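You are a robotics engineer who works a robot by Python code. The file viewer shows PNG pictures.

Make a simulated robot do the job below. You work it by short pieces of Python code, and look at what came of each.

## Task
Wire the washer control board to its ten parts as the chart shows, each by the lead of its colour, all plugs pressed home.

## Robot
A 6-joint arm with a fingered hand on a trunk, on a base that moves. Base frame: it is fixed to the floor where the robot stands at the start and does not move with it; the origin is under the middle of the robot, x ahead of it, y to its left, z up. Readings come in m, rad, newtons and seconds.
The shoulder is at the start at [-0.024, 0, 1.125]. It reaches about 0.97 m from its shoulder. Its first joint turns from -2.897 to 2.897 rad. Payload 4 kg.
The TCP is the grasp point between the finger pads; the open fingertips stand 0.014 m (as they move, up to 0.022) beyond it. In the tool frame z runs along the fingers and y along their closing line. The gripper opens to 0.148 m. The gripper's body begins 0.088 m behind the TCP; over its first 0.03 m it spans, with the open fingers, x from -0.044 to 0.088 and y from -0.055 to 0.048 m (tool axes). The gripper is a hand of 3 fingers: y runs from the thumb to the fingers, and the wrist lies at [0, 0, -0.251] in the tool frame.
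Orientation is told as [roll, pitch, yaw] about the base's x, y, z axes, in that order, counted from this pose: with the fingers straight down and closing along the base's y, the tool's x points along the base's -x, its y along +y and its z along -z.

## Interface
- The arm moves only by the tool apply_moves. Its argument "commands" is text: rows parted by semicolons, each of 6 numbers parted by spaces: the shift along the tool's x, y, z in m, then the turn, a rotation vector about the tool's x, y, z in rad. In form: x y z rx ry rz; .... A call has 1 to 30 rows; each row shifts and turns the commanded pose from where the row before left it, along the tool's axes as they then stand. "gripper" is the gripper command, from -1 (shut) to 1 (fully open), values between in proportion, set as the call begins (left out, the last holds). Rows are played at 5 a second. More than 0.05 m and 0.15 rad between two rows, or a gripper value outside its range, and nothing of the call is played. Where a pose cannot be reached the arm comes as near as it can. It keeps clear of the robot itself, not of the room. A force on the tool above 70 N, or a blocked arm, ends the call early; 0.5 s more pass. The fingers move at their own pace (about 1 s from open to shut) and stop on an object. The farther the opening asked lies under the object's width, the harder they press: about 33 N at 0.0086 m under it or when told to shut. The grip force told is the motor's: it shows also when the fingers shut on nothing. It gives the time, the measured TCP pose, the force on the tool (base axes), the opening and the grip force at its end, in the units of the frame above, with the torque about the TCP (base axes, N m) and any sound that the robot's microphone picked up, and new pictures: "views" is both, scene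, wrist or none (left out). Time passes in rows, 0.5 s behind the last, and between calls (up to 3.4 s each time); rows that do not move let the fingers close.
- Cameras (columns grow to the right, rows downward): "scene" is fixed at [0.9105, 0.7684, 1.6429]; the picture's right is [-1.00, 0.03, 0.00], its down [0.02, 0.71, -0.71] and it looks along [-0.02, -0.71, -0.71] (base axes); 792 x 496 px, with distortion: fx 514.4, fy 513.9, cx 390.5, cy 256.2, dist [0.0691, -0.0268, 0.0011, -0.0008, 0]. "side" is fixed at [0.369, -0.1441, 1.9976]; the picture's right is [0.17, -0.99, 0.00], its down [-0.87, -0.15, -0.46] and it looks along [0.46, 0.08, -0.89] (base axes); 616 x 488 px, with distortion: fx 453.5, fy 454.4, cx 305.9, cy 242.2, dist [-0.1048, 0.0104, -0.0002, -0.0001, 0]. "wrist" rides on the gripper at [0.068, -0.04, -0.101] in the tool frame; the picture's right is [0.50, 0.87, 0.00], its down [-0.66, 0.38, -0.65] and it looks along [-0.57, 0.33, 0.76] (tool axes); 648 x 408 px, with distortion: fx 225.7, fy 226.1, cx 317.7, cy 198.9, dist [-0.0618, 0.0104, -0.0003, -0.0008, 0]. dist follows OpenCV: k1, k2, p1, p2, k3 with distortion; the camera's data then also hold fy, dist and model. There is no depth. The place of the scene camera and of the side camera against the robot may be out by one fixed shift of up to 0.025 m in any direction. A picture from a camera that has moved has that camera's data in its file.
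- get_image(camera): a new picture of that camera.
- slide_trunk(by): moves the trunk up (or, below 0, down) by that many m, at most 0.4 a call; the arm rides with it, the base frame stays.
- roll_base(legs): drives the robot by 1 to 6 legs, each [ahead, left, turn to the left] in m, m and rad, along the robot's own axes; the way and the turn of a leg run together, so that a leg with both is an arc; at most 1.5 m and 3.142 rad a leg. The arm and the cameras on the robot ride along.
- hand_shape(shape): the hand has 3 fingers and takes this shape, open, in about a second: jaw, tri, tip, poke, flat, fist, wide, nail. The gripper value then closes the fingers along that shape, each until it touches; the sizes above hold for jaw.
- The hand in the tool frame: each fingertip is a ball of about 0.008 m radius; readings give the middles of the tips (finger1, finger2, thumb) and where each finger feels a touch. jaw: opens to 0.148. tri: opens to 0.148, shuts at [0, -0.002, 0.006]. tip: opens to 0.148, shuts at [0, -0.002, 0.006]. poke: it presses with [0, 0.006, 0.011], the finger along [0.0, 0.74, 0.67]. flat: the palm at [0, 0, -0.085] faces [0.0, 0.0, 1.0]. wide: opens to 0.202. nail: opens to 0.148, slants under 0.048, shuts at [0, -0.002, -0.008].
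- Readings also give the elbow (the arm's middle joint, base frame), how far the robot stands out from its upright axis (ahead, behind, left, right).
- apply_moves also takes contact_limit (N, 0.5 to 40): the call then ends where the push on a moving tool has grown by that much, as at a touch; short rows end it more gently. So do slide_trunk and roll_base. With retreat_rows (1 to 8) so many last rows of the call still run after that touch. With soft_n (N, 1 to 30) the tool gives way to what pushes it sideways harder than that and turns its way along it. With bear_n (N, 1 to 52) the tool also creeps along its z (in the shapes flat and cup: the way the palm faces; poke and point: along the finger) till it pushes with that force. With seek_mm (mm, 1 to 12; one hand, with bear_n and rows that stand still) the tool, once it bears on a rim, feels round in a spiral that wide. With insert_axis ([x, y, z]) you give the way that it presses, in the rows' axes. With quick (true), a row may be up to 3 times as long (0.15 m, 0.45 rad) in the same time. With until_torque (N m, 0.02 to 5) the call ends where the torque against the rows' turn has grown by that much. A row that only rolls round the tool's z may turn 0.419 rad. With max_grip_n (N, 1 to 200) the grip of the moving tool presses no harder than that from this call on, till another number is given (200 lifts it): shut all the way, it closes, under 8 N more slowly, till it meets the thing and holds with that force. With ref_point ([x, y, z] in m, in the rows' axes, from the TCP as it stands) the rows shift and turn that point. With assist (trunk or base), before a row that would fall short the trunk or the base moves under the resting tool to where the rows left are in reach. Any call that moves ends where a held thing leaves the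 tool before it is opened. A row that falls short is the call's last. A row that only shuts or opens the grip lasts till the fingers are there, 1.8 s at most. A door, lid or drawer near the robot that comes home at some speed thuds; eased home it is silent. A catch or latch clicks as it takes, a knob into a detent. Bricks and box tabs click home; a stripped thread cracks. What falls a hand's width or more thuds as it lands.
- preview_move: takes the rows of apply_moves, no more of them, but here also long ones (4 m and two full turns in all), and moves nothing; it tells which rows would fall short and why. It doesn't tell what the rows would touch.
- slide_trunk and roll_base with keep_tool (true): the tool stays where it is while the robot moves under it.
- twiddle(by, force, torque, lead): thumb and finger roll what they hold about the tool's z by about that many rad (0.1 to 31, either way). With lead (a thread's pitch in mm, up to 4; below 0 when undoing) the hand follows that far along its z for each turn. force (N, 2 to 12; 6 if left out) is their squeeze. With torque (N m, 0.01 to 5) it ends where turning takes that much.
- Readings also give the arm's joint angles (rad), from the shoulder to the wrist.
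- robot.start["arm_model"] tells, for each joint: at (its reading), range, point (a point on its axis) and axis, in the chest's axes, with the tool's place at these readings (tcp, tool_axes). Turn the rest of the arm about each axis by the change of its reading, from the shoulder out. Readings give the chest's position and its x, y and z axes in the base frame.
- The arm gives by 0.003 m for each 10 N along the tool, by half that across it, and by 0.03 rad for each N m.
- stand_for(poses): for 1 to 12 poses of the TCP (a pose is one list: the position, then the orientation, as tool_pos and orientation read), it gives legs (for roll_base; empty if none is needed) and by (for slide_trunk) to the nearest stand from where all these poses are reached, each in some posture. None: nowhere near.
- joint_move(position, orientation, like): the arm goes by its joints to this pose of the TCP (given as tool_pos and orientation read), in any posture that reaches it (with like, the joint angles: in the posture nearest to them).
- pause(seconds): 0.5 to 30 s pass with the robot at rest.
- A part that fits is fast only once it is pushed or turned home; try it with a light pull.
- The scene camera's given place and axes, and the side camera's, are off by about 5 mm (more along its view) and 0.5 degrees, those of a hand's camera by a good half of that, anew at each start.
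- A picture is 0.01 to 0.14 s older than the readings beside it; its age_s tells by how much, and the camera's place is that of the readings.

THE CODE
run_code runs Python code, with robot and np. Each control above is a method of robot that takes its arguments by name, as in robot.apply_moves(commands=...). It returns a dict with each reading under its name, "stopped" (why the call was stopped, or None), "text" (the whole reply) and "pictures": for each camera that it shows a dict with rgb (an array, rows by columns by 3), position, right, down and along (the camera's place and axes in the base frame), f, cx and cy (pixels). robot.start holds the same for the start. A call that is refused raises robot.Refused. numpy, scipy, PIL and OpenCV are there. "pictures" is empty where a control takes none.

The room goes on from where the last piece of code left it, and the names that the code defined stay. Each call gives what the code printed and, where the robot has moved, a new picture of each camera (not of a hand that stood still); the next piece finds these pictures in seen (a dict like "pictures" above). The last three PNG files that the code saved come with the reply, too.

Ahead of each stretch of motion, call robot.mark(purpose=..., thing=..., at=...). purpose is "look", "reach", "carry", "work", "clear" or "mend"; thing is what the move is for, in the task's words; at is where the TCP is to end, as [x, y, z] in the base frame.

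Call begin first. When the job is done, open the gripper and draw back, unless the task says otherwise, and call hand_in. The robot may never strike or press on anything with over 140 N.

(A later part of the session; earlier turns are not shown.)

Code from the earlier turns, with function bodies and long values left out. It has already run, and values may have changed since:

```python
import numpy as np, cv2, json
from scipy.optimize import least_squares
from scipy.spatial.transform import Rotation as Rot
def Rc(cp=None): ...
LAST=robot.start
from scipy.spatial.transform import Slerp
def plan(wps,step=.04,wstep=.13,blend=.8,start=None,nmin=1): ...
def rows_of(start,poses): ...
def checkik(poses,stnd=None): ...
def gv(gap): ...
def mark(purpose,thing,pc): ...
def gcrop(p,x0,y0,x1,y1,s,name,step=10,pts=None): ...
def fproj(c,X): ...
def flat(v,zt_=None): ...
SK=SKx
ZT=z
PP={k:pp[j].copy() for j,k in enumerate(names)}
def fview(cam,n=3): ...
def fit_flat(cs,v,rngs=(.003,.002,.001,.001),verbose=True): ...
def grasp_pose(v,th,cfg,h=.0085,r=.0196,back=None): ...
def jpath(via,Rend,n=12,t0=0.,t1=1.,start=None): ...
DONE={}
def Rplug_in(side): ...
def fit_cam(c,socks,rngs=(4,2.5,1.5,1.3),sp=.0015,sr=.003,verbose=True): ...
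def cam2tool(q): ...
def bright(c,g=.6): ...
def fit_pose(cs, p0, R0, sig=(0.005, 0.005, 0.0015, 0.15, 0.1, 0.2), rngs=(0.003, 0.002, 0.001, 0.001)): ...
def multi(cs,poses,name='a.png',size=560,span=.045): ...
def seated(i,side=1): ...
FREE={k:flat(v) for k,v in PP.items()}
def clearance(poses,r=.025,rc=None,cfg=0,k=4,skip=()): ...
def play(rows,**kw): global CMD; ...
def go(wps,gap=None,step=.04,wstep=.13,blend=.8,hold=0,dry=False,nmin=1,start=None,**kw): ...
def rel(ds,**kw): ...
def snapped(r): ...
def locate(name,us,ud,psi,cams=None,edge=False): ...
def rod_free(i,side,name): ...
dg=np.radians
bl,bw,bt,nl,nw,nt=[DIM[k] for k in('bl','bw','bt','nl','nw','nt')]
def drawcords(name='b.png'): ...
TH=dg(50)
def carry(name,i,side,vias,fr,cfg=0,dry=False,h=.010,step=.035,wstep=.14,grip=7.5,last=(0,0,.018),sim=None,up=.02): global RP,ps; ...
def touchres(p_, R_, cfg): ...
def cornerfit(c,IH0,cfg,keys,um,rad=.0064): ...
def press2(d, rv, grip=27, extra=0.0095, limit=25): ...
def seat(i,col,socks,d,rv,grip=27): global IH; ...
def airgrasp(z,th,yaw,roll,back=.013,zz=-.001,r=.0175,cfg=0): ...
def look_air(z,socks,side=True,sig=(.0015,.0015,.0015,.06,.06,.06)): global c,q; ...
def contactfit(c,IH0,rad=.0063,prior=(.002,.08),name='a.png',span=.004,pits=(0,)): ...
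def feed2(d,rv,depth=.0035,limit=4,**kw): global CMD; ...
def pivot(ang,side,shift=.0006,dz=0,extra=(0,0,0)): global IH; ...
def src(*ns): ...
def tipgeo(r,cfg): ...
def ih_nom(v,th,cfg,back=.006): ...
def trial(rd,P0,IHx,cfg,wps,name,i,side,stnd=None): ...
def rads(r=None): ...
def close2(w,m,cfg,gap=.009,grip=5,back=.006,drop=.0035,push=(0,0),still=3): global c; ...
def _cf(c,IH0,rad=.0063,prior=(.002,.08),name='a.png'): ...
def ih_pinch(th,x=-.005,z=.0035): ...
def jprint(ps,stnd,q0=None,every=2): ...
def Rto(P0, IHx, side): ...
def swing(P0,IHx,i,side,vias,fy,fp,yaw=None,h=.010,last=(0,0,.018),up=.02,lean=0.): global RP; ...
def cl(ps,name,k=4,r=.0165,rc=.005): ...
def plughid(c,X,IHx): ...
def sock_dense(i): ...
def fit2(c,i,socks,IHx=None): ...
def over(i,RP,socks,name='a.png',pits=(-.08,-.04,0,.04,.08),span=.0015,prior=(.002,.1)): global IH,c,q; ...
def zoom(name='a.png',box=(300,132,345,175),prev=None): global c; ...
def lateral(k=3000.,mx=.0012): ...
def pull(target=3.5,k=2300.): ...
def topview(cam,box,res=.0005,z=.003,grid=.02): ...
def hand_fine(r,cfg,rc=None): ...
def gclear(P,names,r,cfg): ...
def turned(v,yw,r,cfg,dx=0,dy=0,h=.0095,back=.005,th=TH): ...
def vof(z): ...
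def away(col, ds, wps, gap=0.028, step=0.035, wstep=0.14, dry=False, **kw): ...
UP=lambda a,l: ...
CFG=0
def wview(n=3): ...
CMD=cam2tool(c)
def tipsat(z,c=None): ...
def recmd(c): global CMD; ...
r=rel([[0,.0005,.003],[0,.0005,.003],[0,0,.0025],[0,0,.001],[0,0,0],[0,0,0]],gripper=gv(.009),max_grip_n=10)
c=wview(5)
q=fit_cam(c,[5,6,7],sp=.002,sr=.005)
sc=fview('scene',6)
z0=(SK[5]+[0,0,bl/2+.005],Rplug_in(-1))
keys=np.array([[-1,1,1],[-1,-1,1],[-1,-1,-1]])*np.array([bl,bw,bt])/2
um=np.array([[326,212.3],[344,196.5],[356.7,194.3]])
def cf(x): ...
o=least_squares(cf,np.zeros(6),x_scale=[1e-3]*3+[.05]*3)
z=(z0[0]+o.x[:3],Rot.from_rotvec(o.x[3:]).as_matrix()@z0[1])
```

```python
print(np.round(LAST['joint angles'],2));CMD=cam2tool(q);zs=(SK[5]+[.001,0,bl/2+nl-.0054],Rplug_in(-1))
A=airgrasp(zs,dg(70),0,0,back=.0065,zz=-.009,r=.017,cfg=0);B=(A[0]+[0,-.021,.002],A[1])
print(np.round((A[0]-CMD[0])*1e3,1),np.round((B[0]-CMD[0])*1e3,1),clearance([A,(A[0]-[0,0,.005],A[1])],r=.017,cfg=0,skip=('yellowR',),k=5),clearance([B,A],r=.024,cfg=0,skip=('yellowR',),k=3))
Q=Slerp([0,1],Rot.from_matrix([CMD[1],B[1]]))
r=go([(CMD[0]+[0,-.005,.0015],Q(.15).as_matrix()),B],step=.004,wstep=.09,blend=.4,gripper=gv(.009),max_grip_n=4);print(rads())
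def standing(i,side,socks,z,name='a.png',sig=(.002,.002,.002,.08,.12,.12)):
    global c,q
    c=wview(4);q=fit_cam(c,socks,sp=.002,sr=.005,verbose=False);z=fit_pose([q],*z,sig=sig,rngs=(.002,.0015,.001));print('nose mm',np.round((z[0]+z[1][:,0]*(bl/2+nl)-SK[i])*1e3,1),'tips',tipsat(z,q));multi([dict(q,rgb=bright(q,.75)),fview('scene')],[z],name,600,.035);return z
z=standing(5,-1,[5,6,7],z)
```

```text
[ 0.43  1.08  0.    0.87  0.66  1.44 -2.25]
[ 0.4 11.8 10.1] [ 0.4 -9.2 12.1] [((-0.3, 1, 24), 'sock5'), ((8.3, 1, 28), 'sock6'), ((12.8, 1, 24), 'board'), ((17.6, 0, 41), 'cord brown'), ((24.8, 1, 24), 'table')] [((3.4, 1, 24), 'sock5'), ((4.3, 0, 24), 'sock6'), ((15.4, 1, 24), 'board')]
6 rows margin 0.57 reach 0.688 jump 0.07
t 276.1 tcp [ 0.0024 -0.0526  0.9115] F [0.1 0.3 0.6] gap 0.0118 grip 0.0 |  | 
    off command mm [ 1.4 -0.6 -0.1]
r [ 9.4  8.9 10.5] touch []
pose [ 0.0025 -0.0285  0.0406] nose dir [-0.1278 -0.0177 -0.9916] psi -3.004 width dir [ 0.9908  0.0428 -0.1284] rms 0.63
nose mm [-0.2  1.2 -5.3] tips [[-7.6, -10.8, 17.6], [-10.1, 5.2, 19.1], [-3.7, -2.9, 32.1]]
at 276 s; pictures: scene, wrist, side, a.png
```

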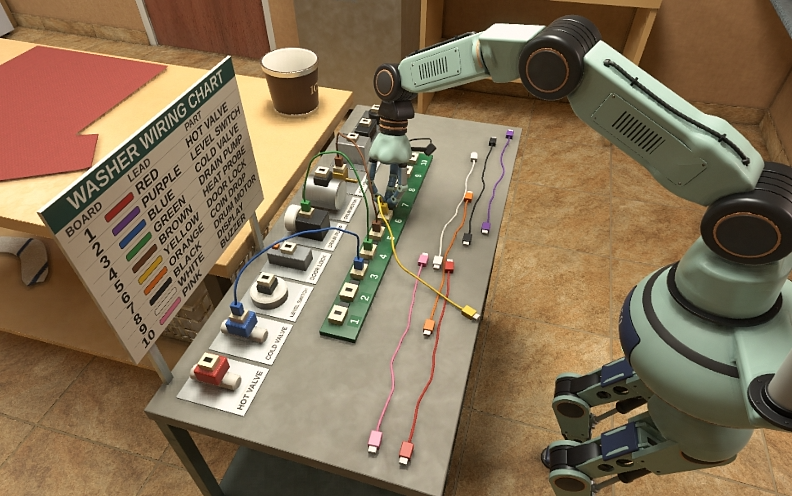

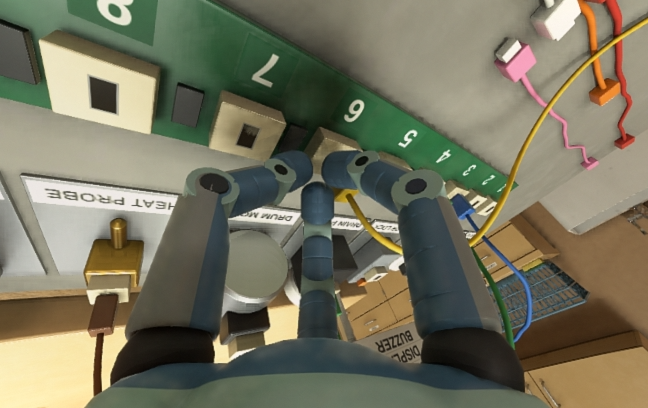

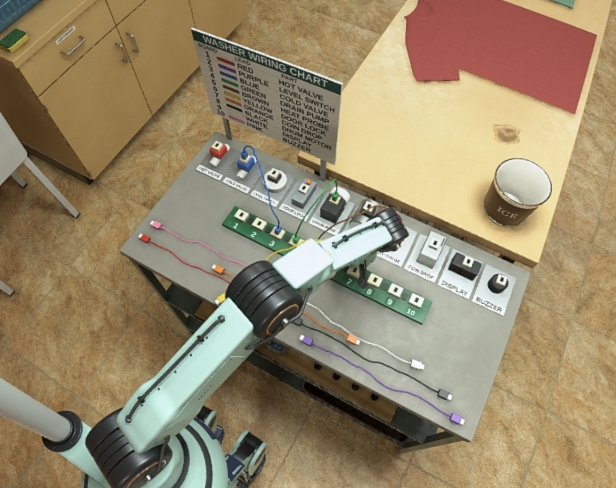

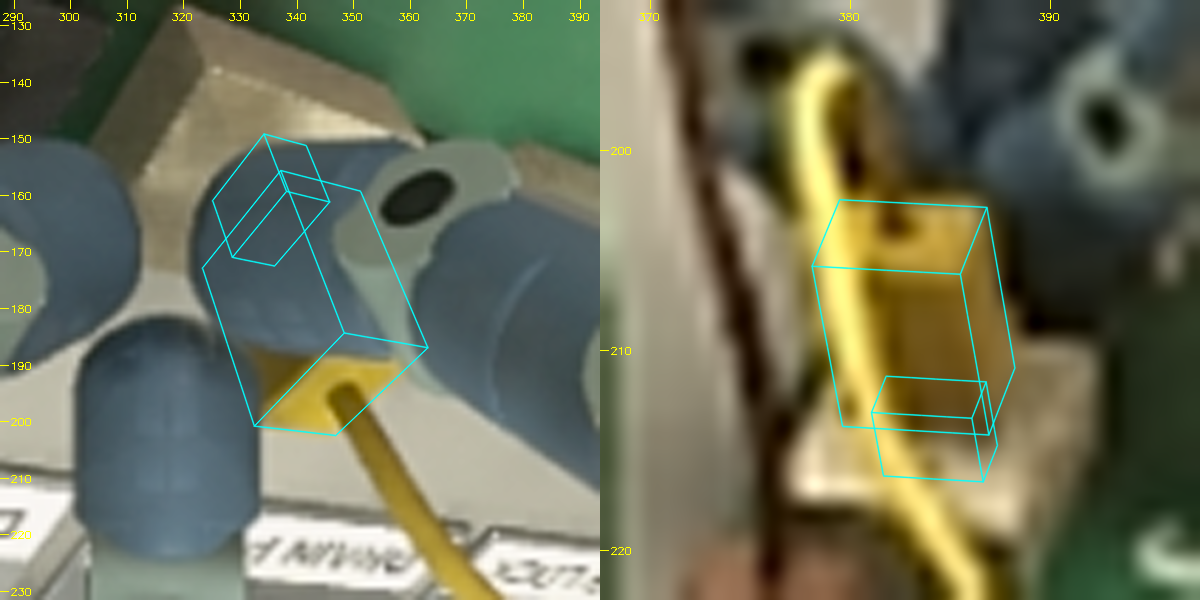

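```python
CMD=cam2tool(q);zs=(np.r_[z[0][0],SK[5][1]+.001,z[0][2]],Rplug_in(-1));A=airgrasp(zs,dg(73),0,0,back=.008,zz=-.009,r=.017,cfg=0)
s0,ps=plan([A],.007,.09,start=CMD);r=play([np.zeros(6)]+rows_of(s0,ps)+[np.zeros(6)],gripper=gv(.033),contact_limit=5);print(rads())
z=standing(5,-1,[5,6,7],z)
```

```text
t 278.2 tcp [ 0.0025 -0.0286  0.9099] F [ 0.4 -0.4 -0.6] gap 0.0317 grip 0.0 |  | 
    off command mm [ 0.1  1.3 -1.7]
r [25.  24.2 23.4] touch []
pose [ 0.002  -0.0291  0.0417] nose dir [-0.0521  0.0286 -0.9982] psi 2.639 width dir [ 0.9976  0.0478 -0.0507] rms 0.80
nose mm [ 1.   1.5 -4.3] tips [[-5.4, -21.2, -14.3], [-7.8, 22.0, -12.7], [3.4, 0.2, 20.1]]
at 278 s; pictures: scene, wrist, side, a.png
```

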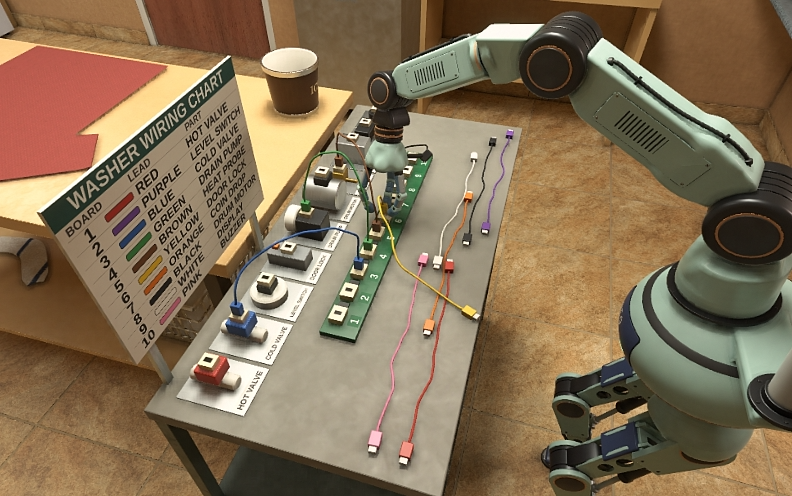

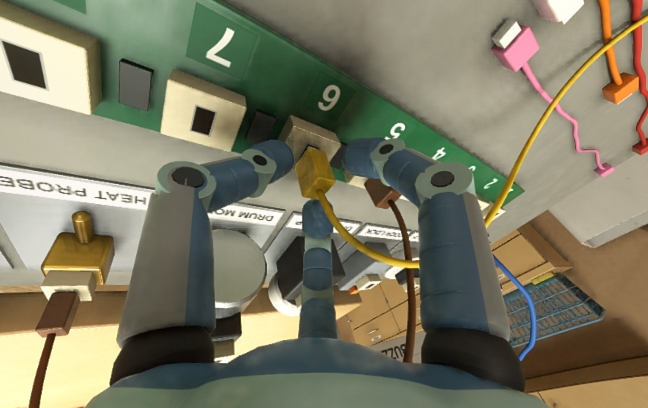

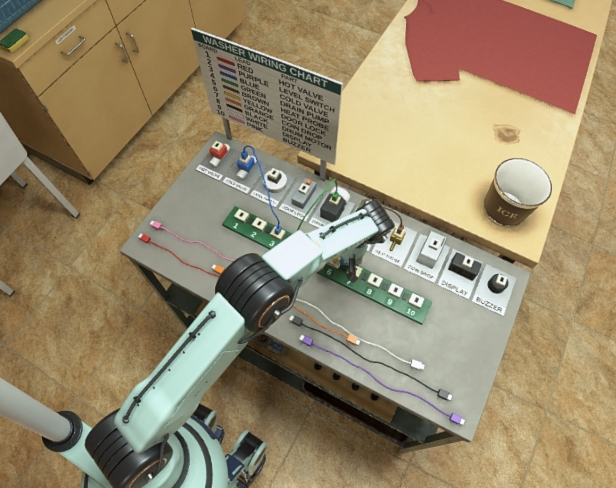

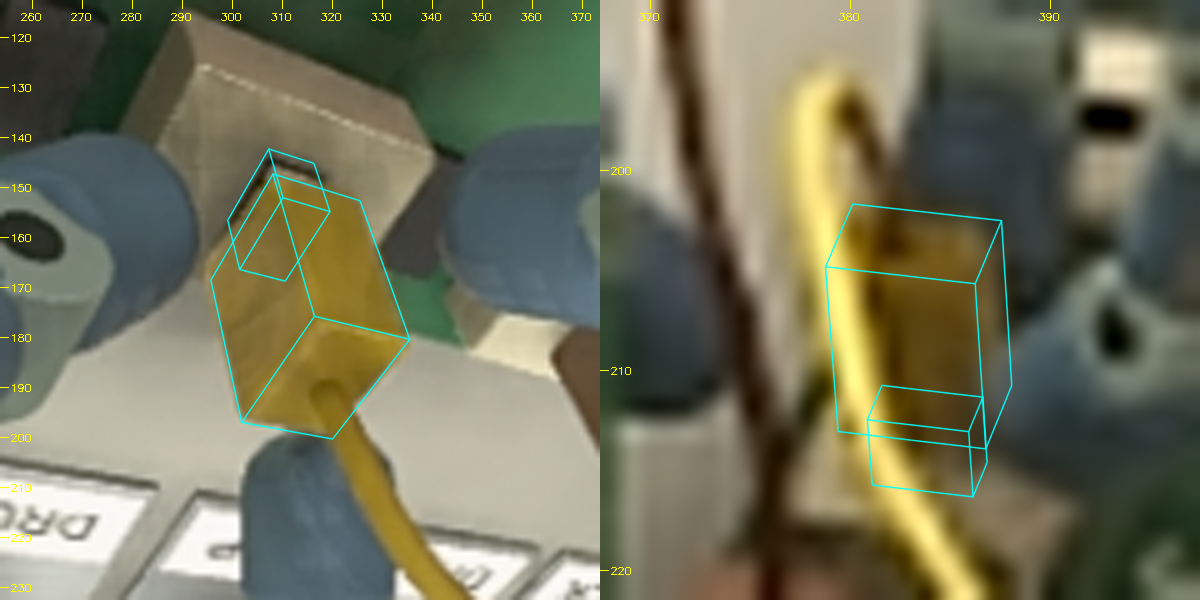

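```python
r=rel([[0,0,.001],[0,0,0],[0,0,0]],gripper=-1,max_grip_n=26);print(rads())
s=lateral();mark('work','yellow plug into board socket 6',CMD[0]-[0,0,.004])
r=rel([[s[0]-.001,s[1],-.0035]]+[[0,0,-.0035]]*3,contact_limit=27);print(rads(),snapped(r));c=wview();gcrop(dict(c,rgb=bright(c,.7)),275,120,365,215,7,'a.png');
```

```text
t 279.2 tcp [ 0.0025 -0.0286  0.9104] F [ 0.4 -0.2  0.1] gap 0.0155 grip 25.6 |  | 
    tips [[0.0139, 0.0072, 0.0064], [-0.0125, 0.0086, 0.0063], [0.0006, -0.0149, 0.0067]] touch [[0.0099, 0.0052, 0.0054], [-0.0098, 0.0058, 0.0039], [-0.0002, -0.0106, 0.0064]]
    off command mm [ 0.1  1.3 -2.2]
r [15.7 15.2 14.9] touch [1, 1, 1]
t 280.5 tcp [ 0.0048 -0.0314  0.9067] F [ 3.3 -4.6 17.1] gap 0.0159 grip 26.3 |  | 
    tips [[0.0013, 0.0101, 0.0007], [-0.0097, 0.0078, 0.0036], [-0.0004, -0.0142, 0.0035]] touch [[0.0012, 0.0042, 0.0006], [-0.0069, 0.0048, 0.0034], [-0.0001, -0.009, 0.0048]]
    off command mm [ 3.2 -1.5  8.1]
r [10.2 12.4 14.2] touch [1, 1, 1] False
at 280 s; pictures: scene, wrist, side, a.png
```

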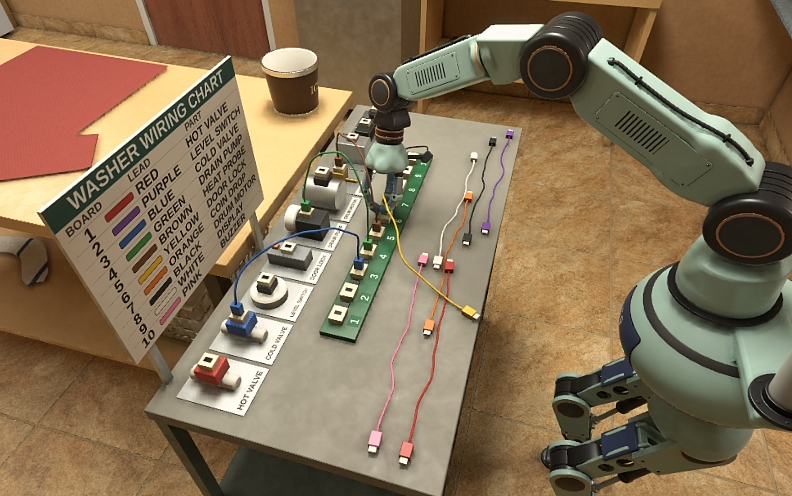

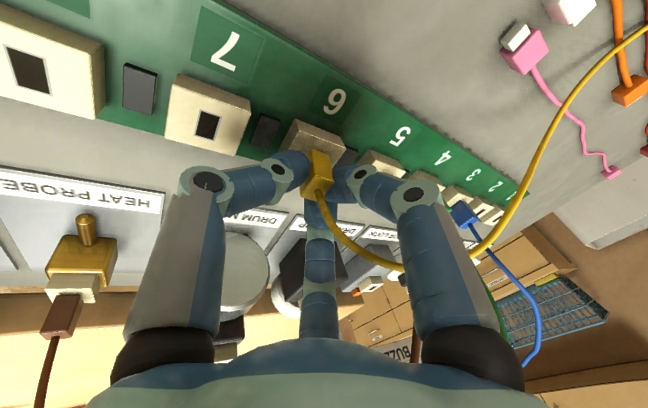

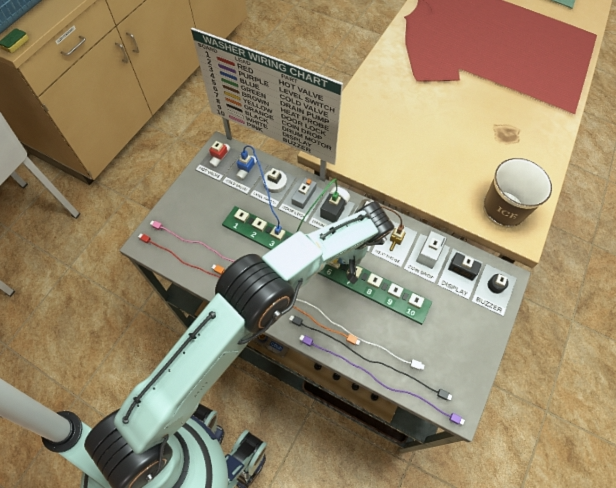

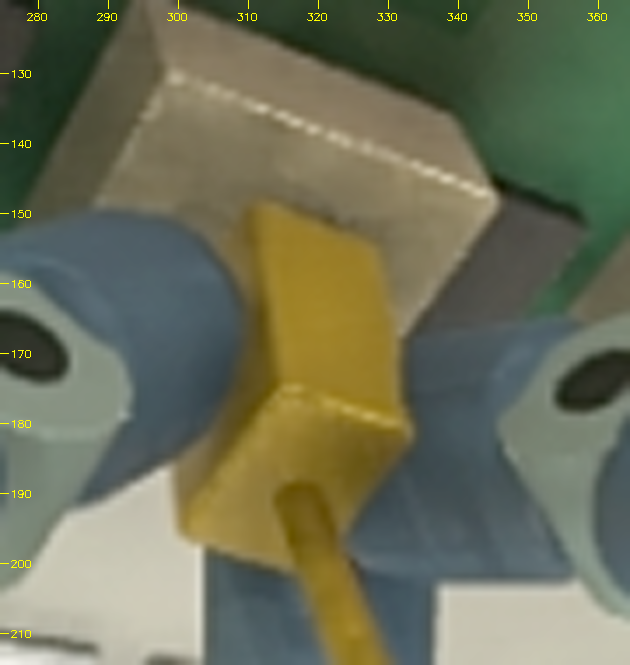

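```python
c=wview(5);q=fit2(c,5,[5,6,7],IHx=(np.array([0,0,.3]),np.eye(3)))
def corners(q,i,side,keys,um,z0=None):
    z0=(SK[i]+[0,0,bl/2+.004],Rplug_in(side));keys=np.array(keys)*np.array([bl,bw,bt])/2;P_=lambda x:(z0[0]+x[:3],Rot.from_rotvec(x[3:]).as_matrix()@z0[1])
    def cf(x):
        z=P_(x);n_=z[0]+z[1][:,0]*(bl/2+nl*.7)-SK[i];return np.r_[((fproj(q,keys@z[1].T+z[0])-um)/.7).ravel(),n_[:2]/.0008,x[3:]/.3]
    o=least_squares(cf,np.zeros(6),x_scale=[1e-3]*3+[.05]*3);z=P_(o.x);print(np.round(o.fun,1),'turn deg',np.round(np.degrees(o.x[3:]),1),'nose',np.round((z[0]+z[1][:,0]*(bl/2+nl)-SK[i])*1e3,1),tipsat(z,q));return z
z=corners(q,5,-1,[[-1,1,1],[-1,-1,1],[-1,-1,-1],[1,-1,1],[1,-1,-1]],np.array([[300,196.5],[315.5,174.2],[333.7,180.5],[311.5,148],[328.5,154]]))
multi([dict(q,rgb=bright(q,.75)),fview('scene',6)],[z],'a.png',650,.03)
```

```text
socket fit mm [-1.5 -0.4 -1.1] n 43 rms 0.34
[-0.2 -0.3 -0.9 -0.1  1.8  0.8 -1.  -1.1  0.2  0.4  0.6  0.7  0.5  0.1  0.1] turn deg [8.4 2.  1.9] nose [ 0.4  0.9 -5.6] [[-7.2, 0.8, -12.5], [-4.5, 11.9, -10.3], [-0.8, 2.1, 11.1]]
at 280 s; pictures: a.png
```

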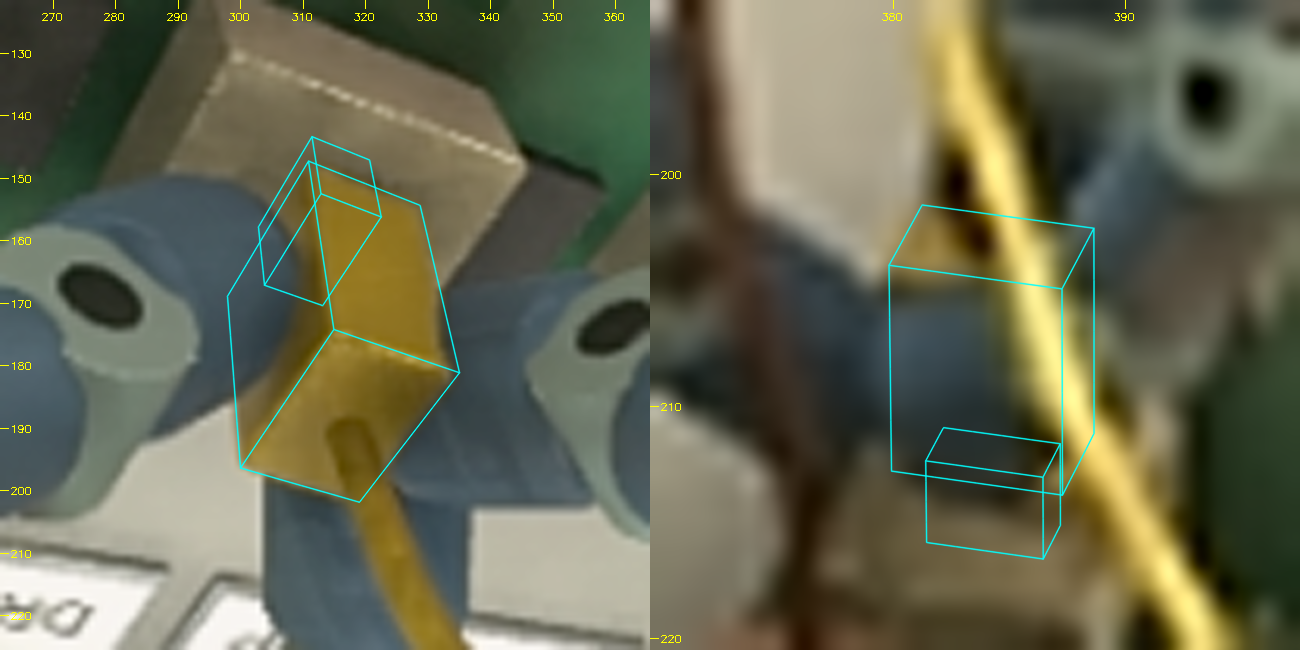

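```python
r=rel([[-.0005,.0015,-.002],[0,.001,-.0025],[0,0,-.0025]],contact_limit=13);print(rads(),snapped(r));c=wview();gcrop(dict(c,rgb=bright(c,.7)),275,120,365,215,7,'a.png');
```

```text
t 281.4 tcp [ 0.0031 -0.0318  0.9032] F [-0.5 -7.2 23.7] gap 0.0166 grip 25.8 |  | snap
    tips [[0.001, 0.011, 0.0009], [-0.0094, 0.0096, 0.0042], [-0.0003, -0.0121, 0.003]] touch [[-0.0014, 0.0079, 0.0018], [-0.0069, 0.0071, 0.0029], [0.0002, -0.0078, 0.0054]]
    heard: snap
    off command mm [ 2.  -4.3 11.6]
r [11.  13.4 12.1] touch [1, 1, 1] True
at 281 s; pictures: scene, wrist, side, a.png
```

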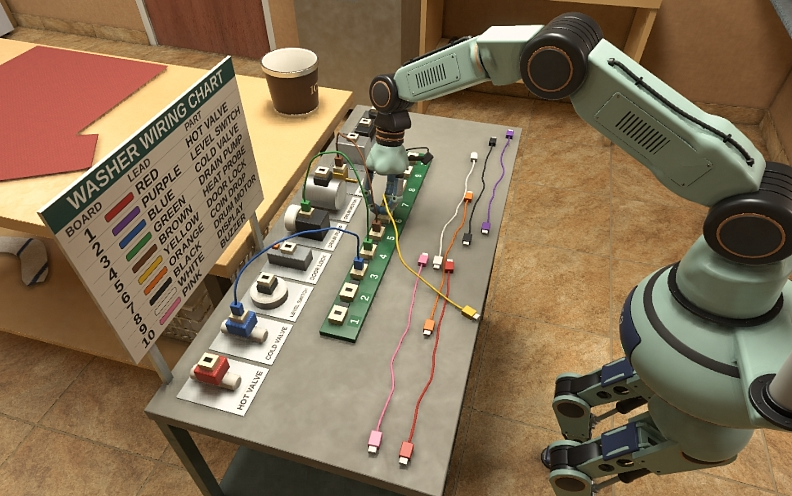

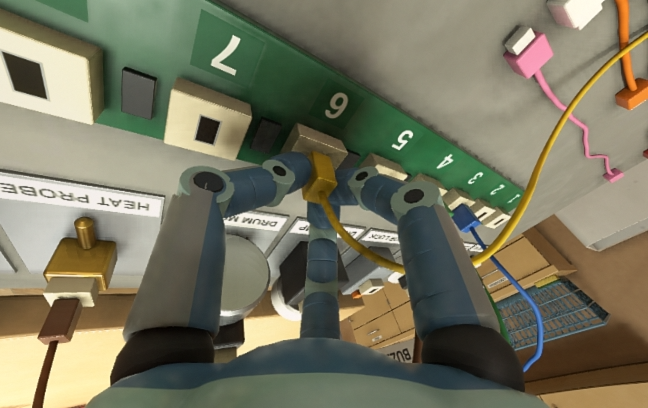

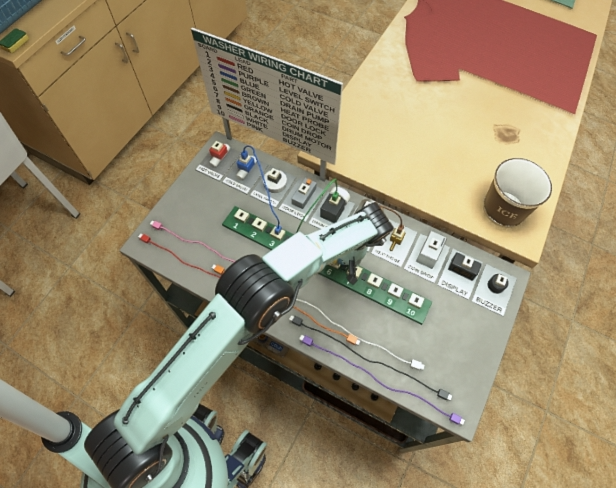

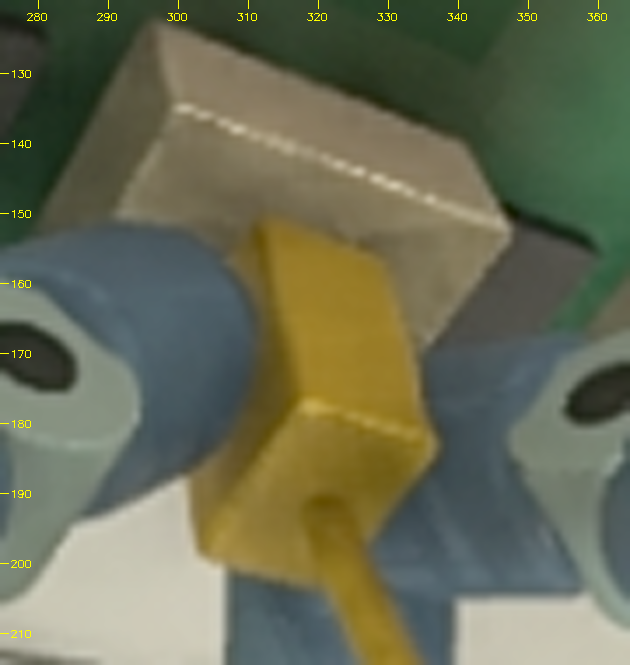

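```python
def pull(target=3.5,k=1900.,lat=(0,0)):
    F=(Rc().T@np.array(LAST.get('mean force',LAST['wrist_force'])))[2];dz=(F+target)/k;n=int(np.ceil(dz/.003))
    r=rel([[lat[0]/n,lat[1]/n,dz/n]]*n+[[0,0,0]]*2,contact_limit=float(min(40,F+target+4)));return r
r=pull(3.5,lat=(.001,-.002));print(rads());c=wview(4);q=fit2(c,5,[5,6,7],IHx=(np.array([0,0,.3]),np.eye(3)));z=fit_pose([q],*seated(5,-1),sig=(.0005,.0005,.003,.04,.05,.05),rngs=(.002,.0015,.001));print('proud mm %.1f'%((z[0][2]-seated(5)[0][2])*1e3));multi([dict(q,rgb=bright(q,.75))],[seated(5,-1)],'a.png',600,.03)
```

```text
t 282.9 tcp [ 0.0022 -0.0313  0.9055] F [-1.4 -6.1  0.7] gap 0.0152 grip 25.7 |  | 
    tips [[0.0022, 0.0099, 0.0021], [-0.0087, 0.0087, 0.0036], [-0.0002, -0.0134, 0.0047]] touch [[-0.0006, 0.0066, 0.0013], [-0.0064, 0.0061, 0.0031], [-0.0004, -0.0097, 0.0052]]
    off command mm [ 0.1 -1.8 -0.4]
r [10.1 12.3 13.4] touch [1, 1, 1]
socket fit mm [-0.6 -0.2 -1.5] n 36 rms 0.32
pose [ 0.0011 -0.031   0.0375] nose dir [-0.0129  0.1127 -0.9935] psi 1.685 width dir [ 0.9995  0.0302 -0.0096] rms 0.78
proud mm 0.8
at 283 s; pictures: scene, wrist, side, a.png
```

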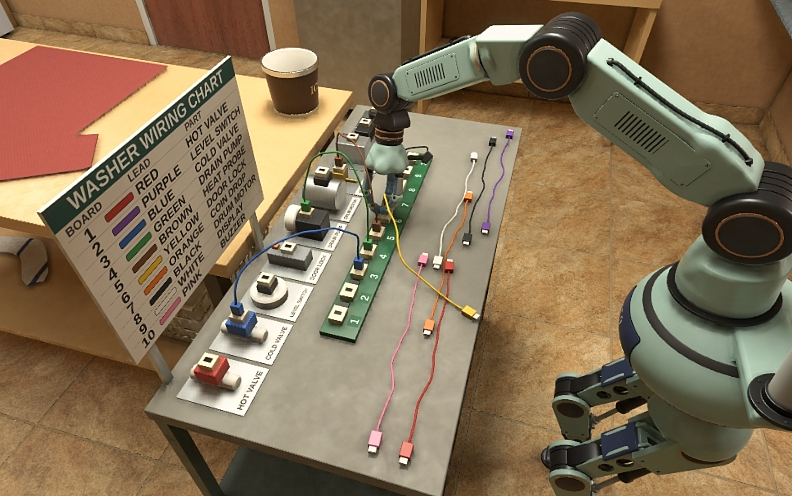

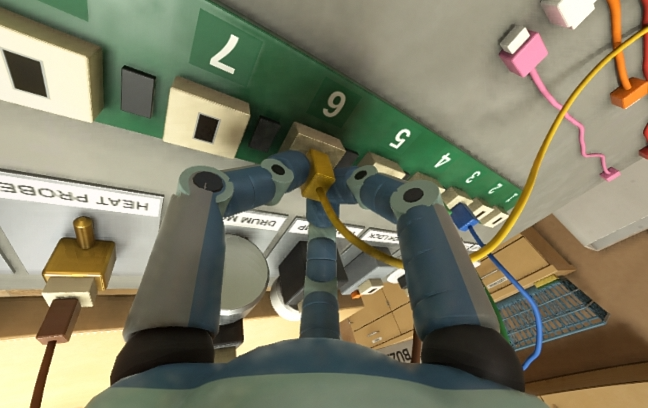

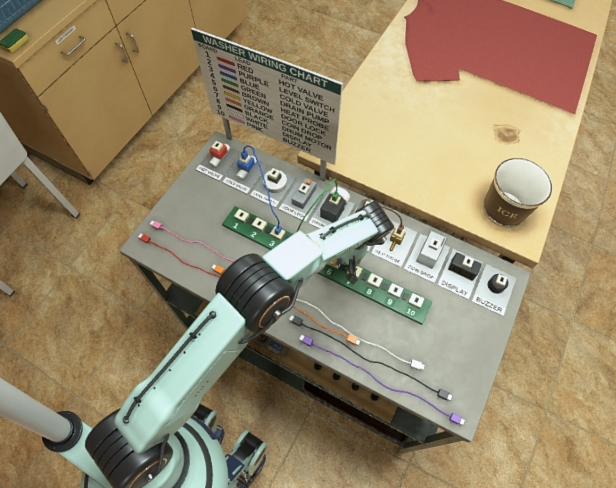

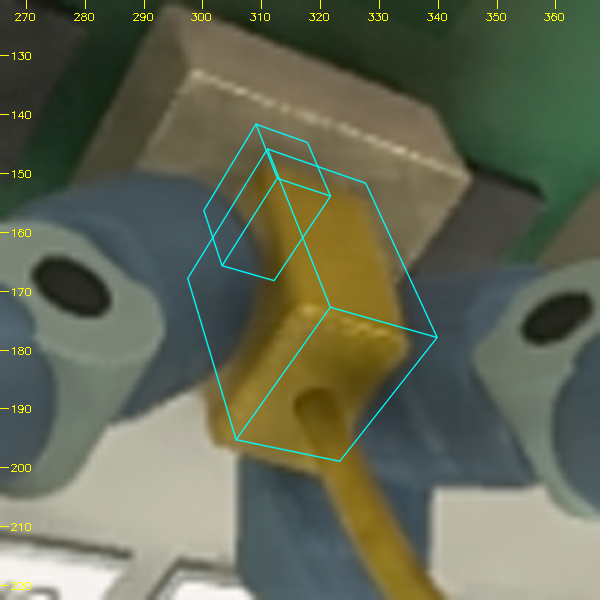

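```python
r=rel([[0,-.0005,.0022],[0,0,0],[0,0,0]],contact_limit=7);print(rads());Fz=r.get('mean force',r['wrist_force'])[2]
sc=fview('scene');dc=fview('side');v=locate('yellowL',(470,312),(223,299),dg(142));print(v,np.degrees(v[2]))
for nm,us,ud in(('orangeL',(429,327),(219,269)),):
    PP[nm]=fit_flat([sc,dc],PP[nm],verbose=False);FREE[nm]=flat(PP[nm]);print(nm,PP[nm])
```

```text
t 283.8 tcp [ 0.0026 -0.0298  0.9051] F [-1.1 -5.1  0.5] gap 0.0149 grip 25.8 |  | 
    tips [[0.0023, 0.0089, 0.0017], [-0.008, 0.0083, 0.005], [0.0005, -0.0148, 0.0048]] touch [[0.0006, 0.0062, 0.0026], [-0.0052, 0.0059, 0.0047], [0.0001, -0.0097, 0.0045]]
    off command mm [ 0.5  0.1 -3. ]
r [ 9.2 11.5 14.8] touch [1, 1, 1]
top at [-0.2361  0.1813  0.0045]
pose [-0.2341  0.1849  0.0067] nose dir [-0.9516  0.2832 -0.1191] psi 2.852 width dir [-0.2871 -0.9578  0.0159] rms 0.64
[-0.2341  0.1849  2.8523] 163.42575695111594
orangeL [-0.1682  0.2382  1.6112]
at 284 s; pictures: scene, wrist, side, a.png
```

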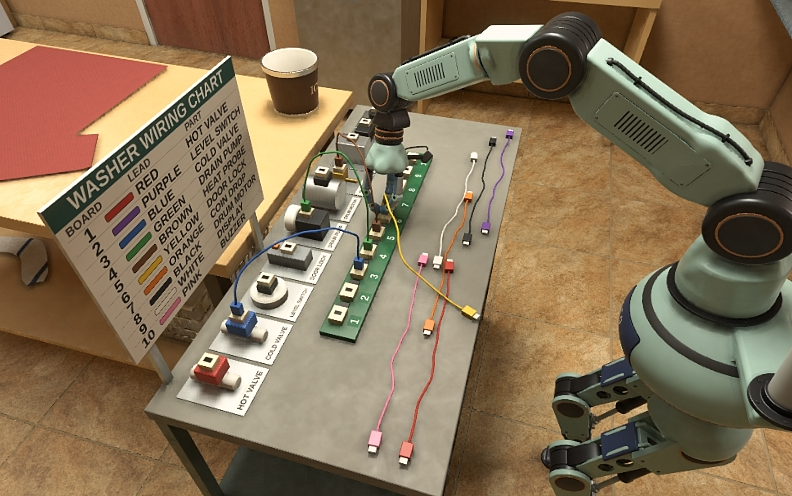

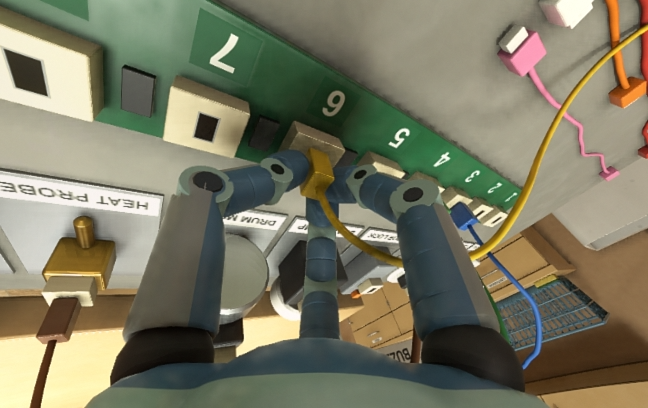

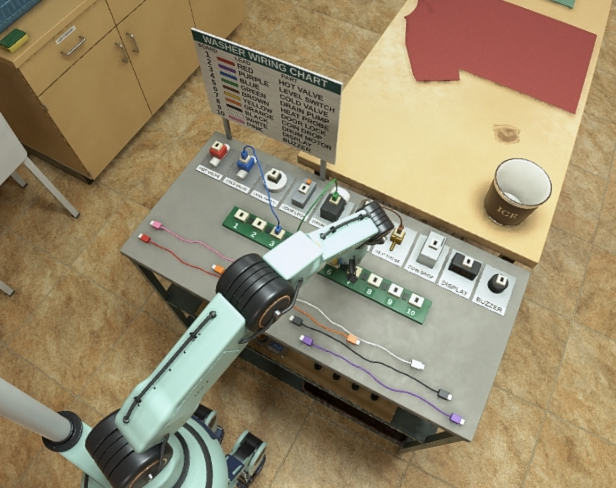

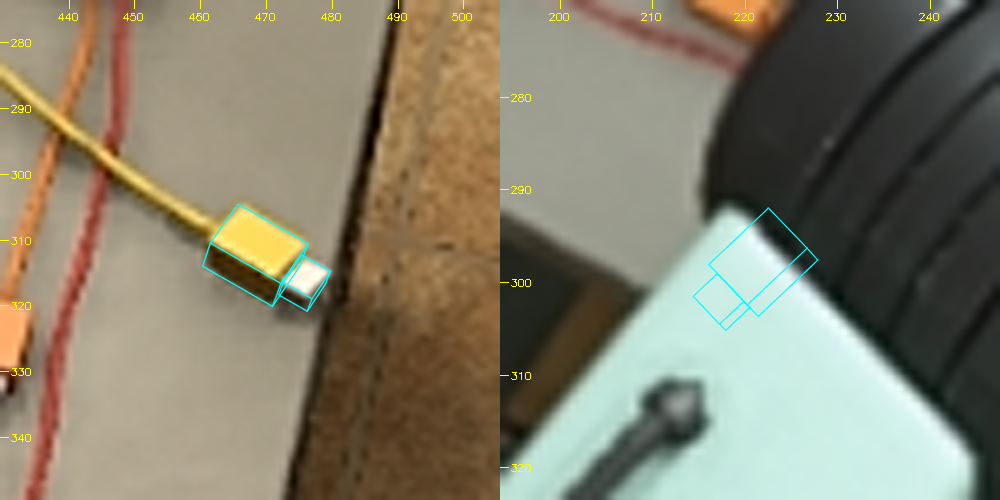

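```python
c=wview(4);r=rel([[0,-.0005,.0015],[0,0,.001],[0,0,0],[0,0,0]],contact_limit=5.5);print(rads());zoom(box=(290,125,350,205))
```

```text
t 284.8 tcp [ 0.002  -0.031   0.9066] F [ 0.3 -4.1 -2.4] gap 0.0147 grip 26.0 |  | 
    tips [[0.0023, 0.0089, 0.0017], [-0.008, 0.0083, 0.005], [0.0005, -0.0148, 0.0048]] touch [[-0.001, 0.0061, 0.0028], [-0.0066, 0.0042, 0.0041], [-0.0002, -0.0101, 0.0062]]
    off command mm [-0.1 -0.6 -4. ]
r [ 9.2 11.5 14.8] touch [1, 1, 1]
at 285 s; pictures: scene, wrist, side, a.png
```

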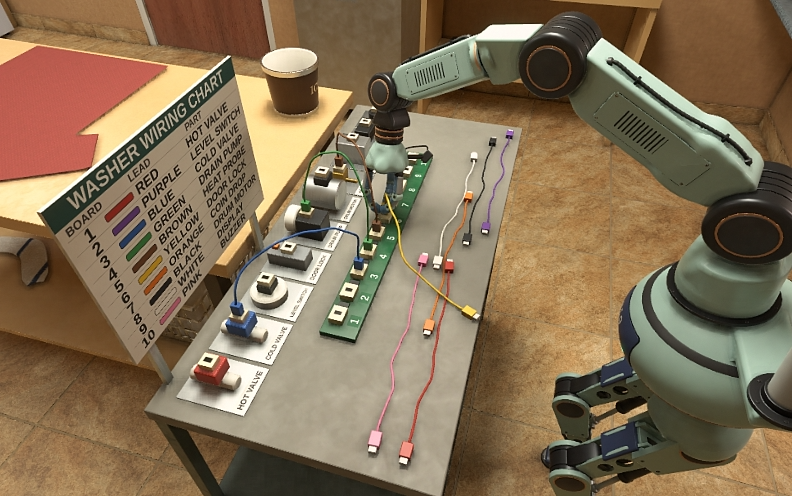

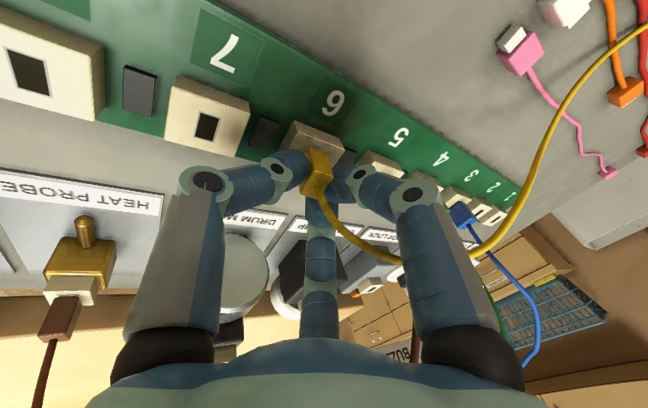

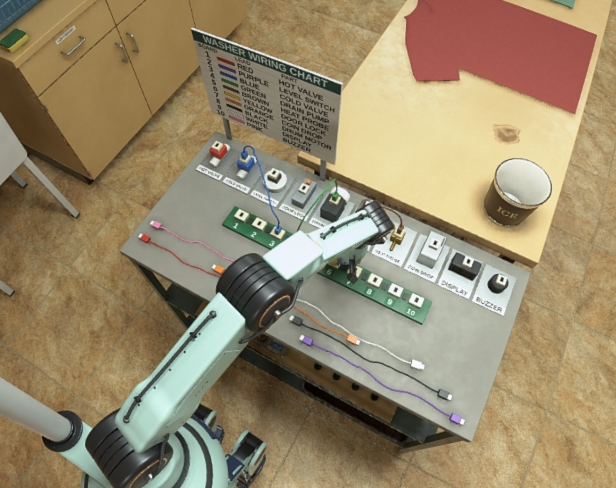

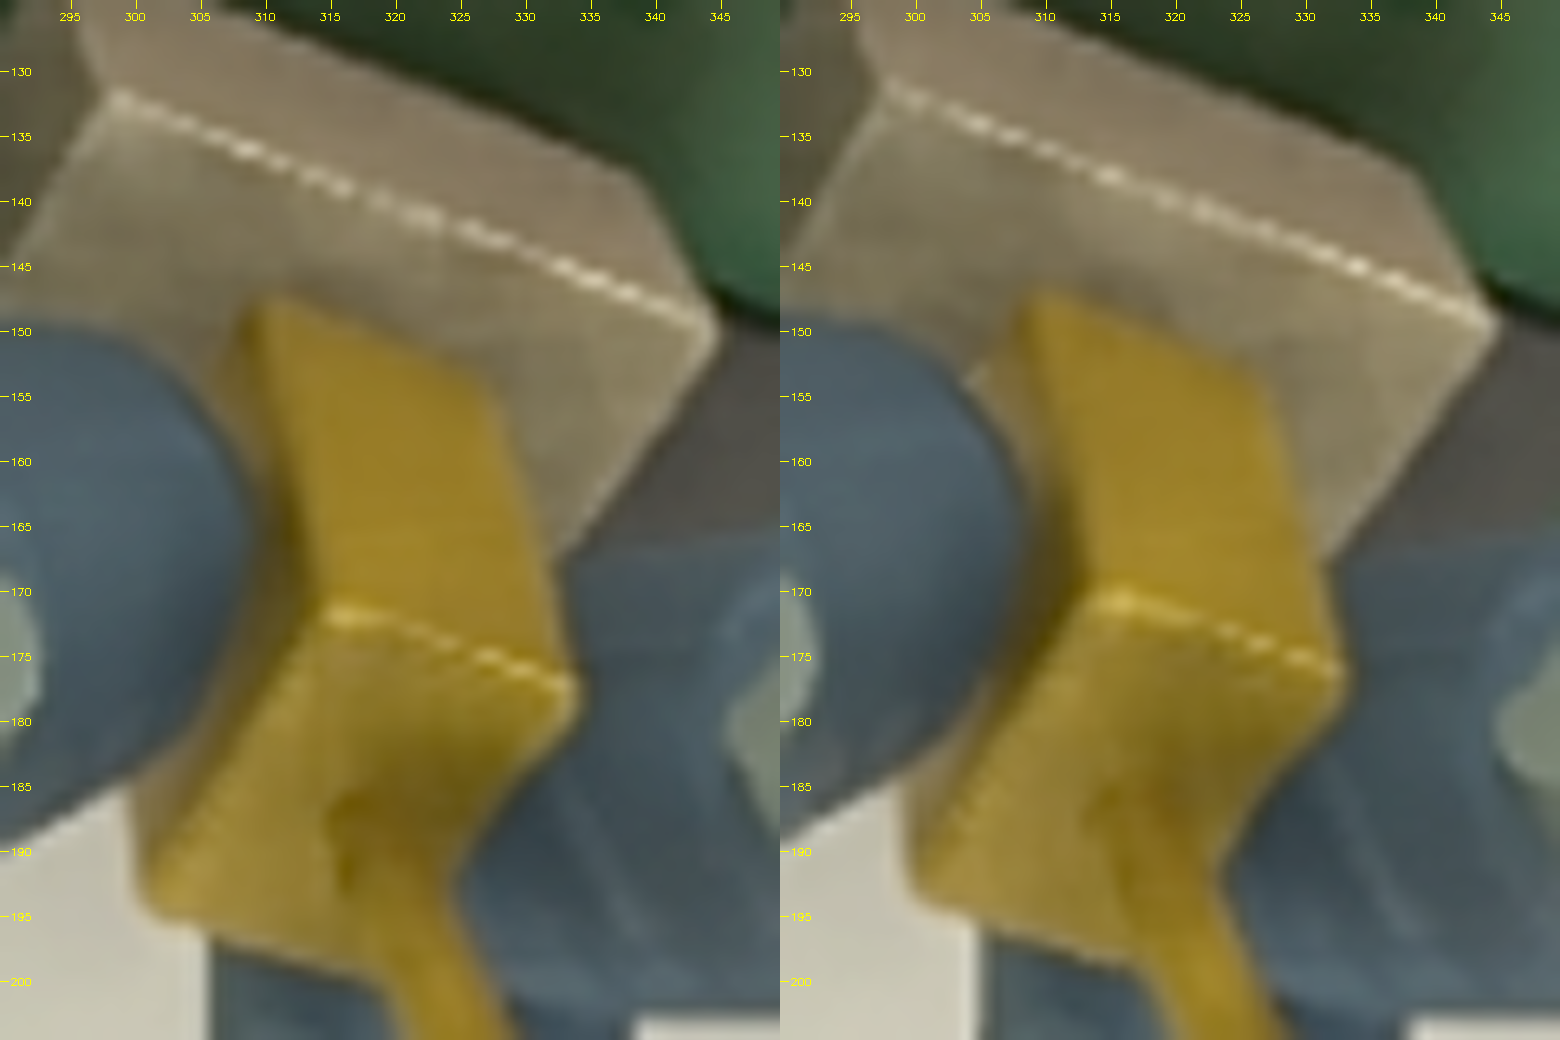

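```python
DONE[5]='yellow';FREE.pop('yellowR',None);PP['yellowL']=fit_flat([sc],v,verbose=False);FREE['yellowL']=flat(PP['yellowL']);print(PP['yellowL'])
ry=rod_free(5,-1,'yellowL');drawcords('b.png')
def hover(v,cfg,th=TH,back=.006,ax=.022,up=.012,r=.022):
    pg,Rg=grasp_pose(v,th,cfg,h=.0088,r=r,back=back);return pg-Rg[:,2]*ax+[0,0,up],Rg
def onward(col,ds,vias,hov,name,t0=.1,t1=.85,gap=.028,dry=False,**kw):
    # let go, and flow on to the hover over the next plug
    p,R=CMD;pre=[(p+np.sum(ds[:k+1],0),R) for k in range(len(ds))]
    wps=jpath([np.array([a,l,ZT+h]) for a,l,h in vias]+[hov[0]+[0,0,.022],hov[0]],hov[1],t0=t0,t1=t1,start=pre[-1]);s0,ps=plan(wps,.035,.14,.8,start=pre[-1])
    print(len(ps)+len(pre),'rows',checkik(pre+ps),clearance(ps,r=.008+gap/2,cfg=CFG,k=5))
    if dry: return ps
    rows=rows_of(CMD,pre+ps);k=len(pre)+2
    mark('clear',col+' plug',ps[1][0]);r=play(rows[:k],gripper=gv(gap),**kw)
    if r['stopped']: return r
    mark('reach',name[:-1]+' lead, plug',hov[0]);return play(rows[k:]+[np.zeros(6)]*2)
UP2=lambda a,l:[np.array(x,float) for x in([0,0,.003],[a*.001,l*.001,.009],[a*.006,l*.006,.015])]
CFG=1;hv=hover(PP['yellowL'],1);print(clearance([grasp_pose(PP['yellowL'],TH,1,h=.0088,r=.022,back=.006)],r=.022,cfg=1,skip=('yellowL','table'),k=4))
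ps=onward('yellow',UP2(0,-1),[(-.015,-.055,.11),(-.09,-.02,.15),(-.185,.11,.125)],hv,'yellowL',dry=True)
```

```text
[-0.2344  0.1843  2.7425]
tw0 0.45
[((1.4, 0, 47), 'cord green'), ((9.9, 0, 12), 'cord yellow'), ((14.9, 0, 18), 'orangeL'), ((29.2, 0, 32), 'redR')]
16 rows margin 0.37 reach 0.661 jump 0.09 [((-2.7, 12, 47), 'cord green'), ((12.1, 0, 12), 'cord yellow'), ((13.1, 0, 22), 'cord brown'), ((19.2, 12, 24), 'yellowL'), ((26.2, 12, 24), 'table')]
at 285 s; pictures: b.png
```

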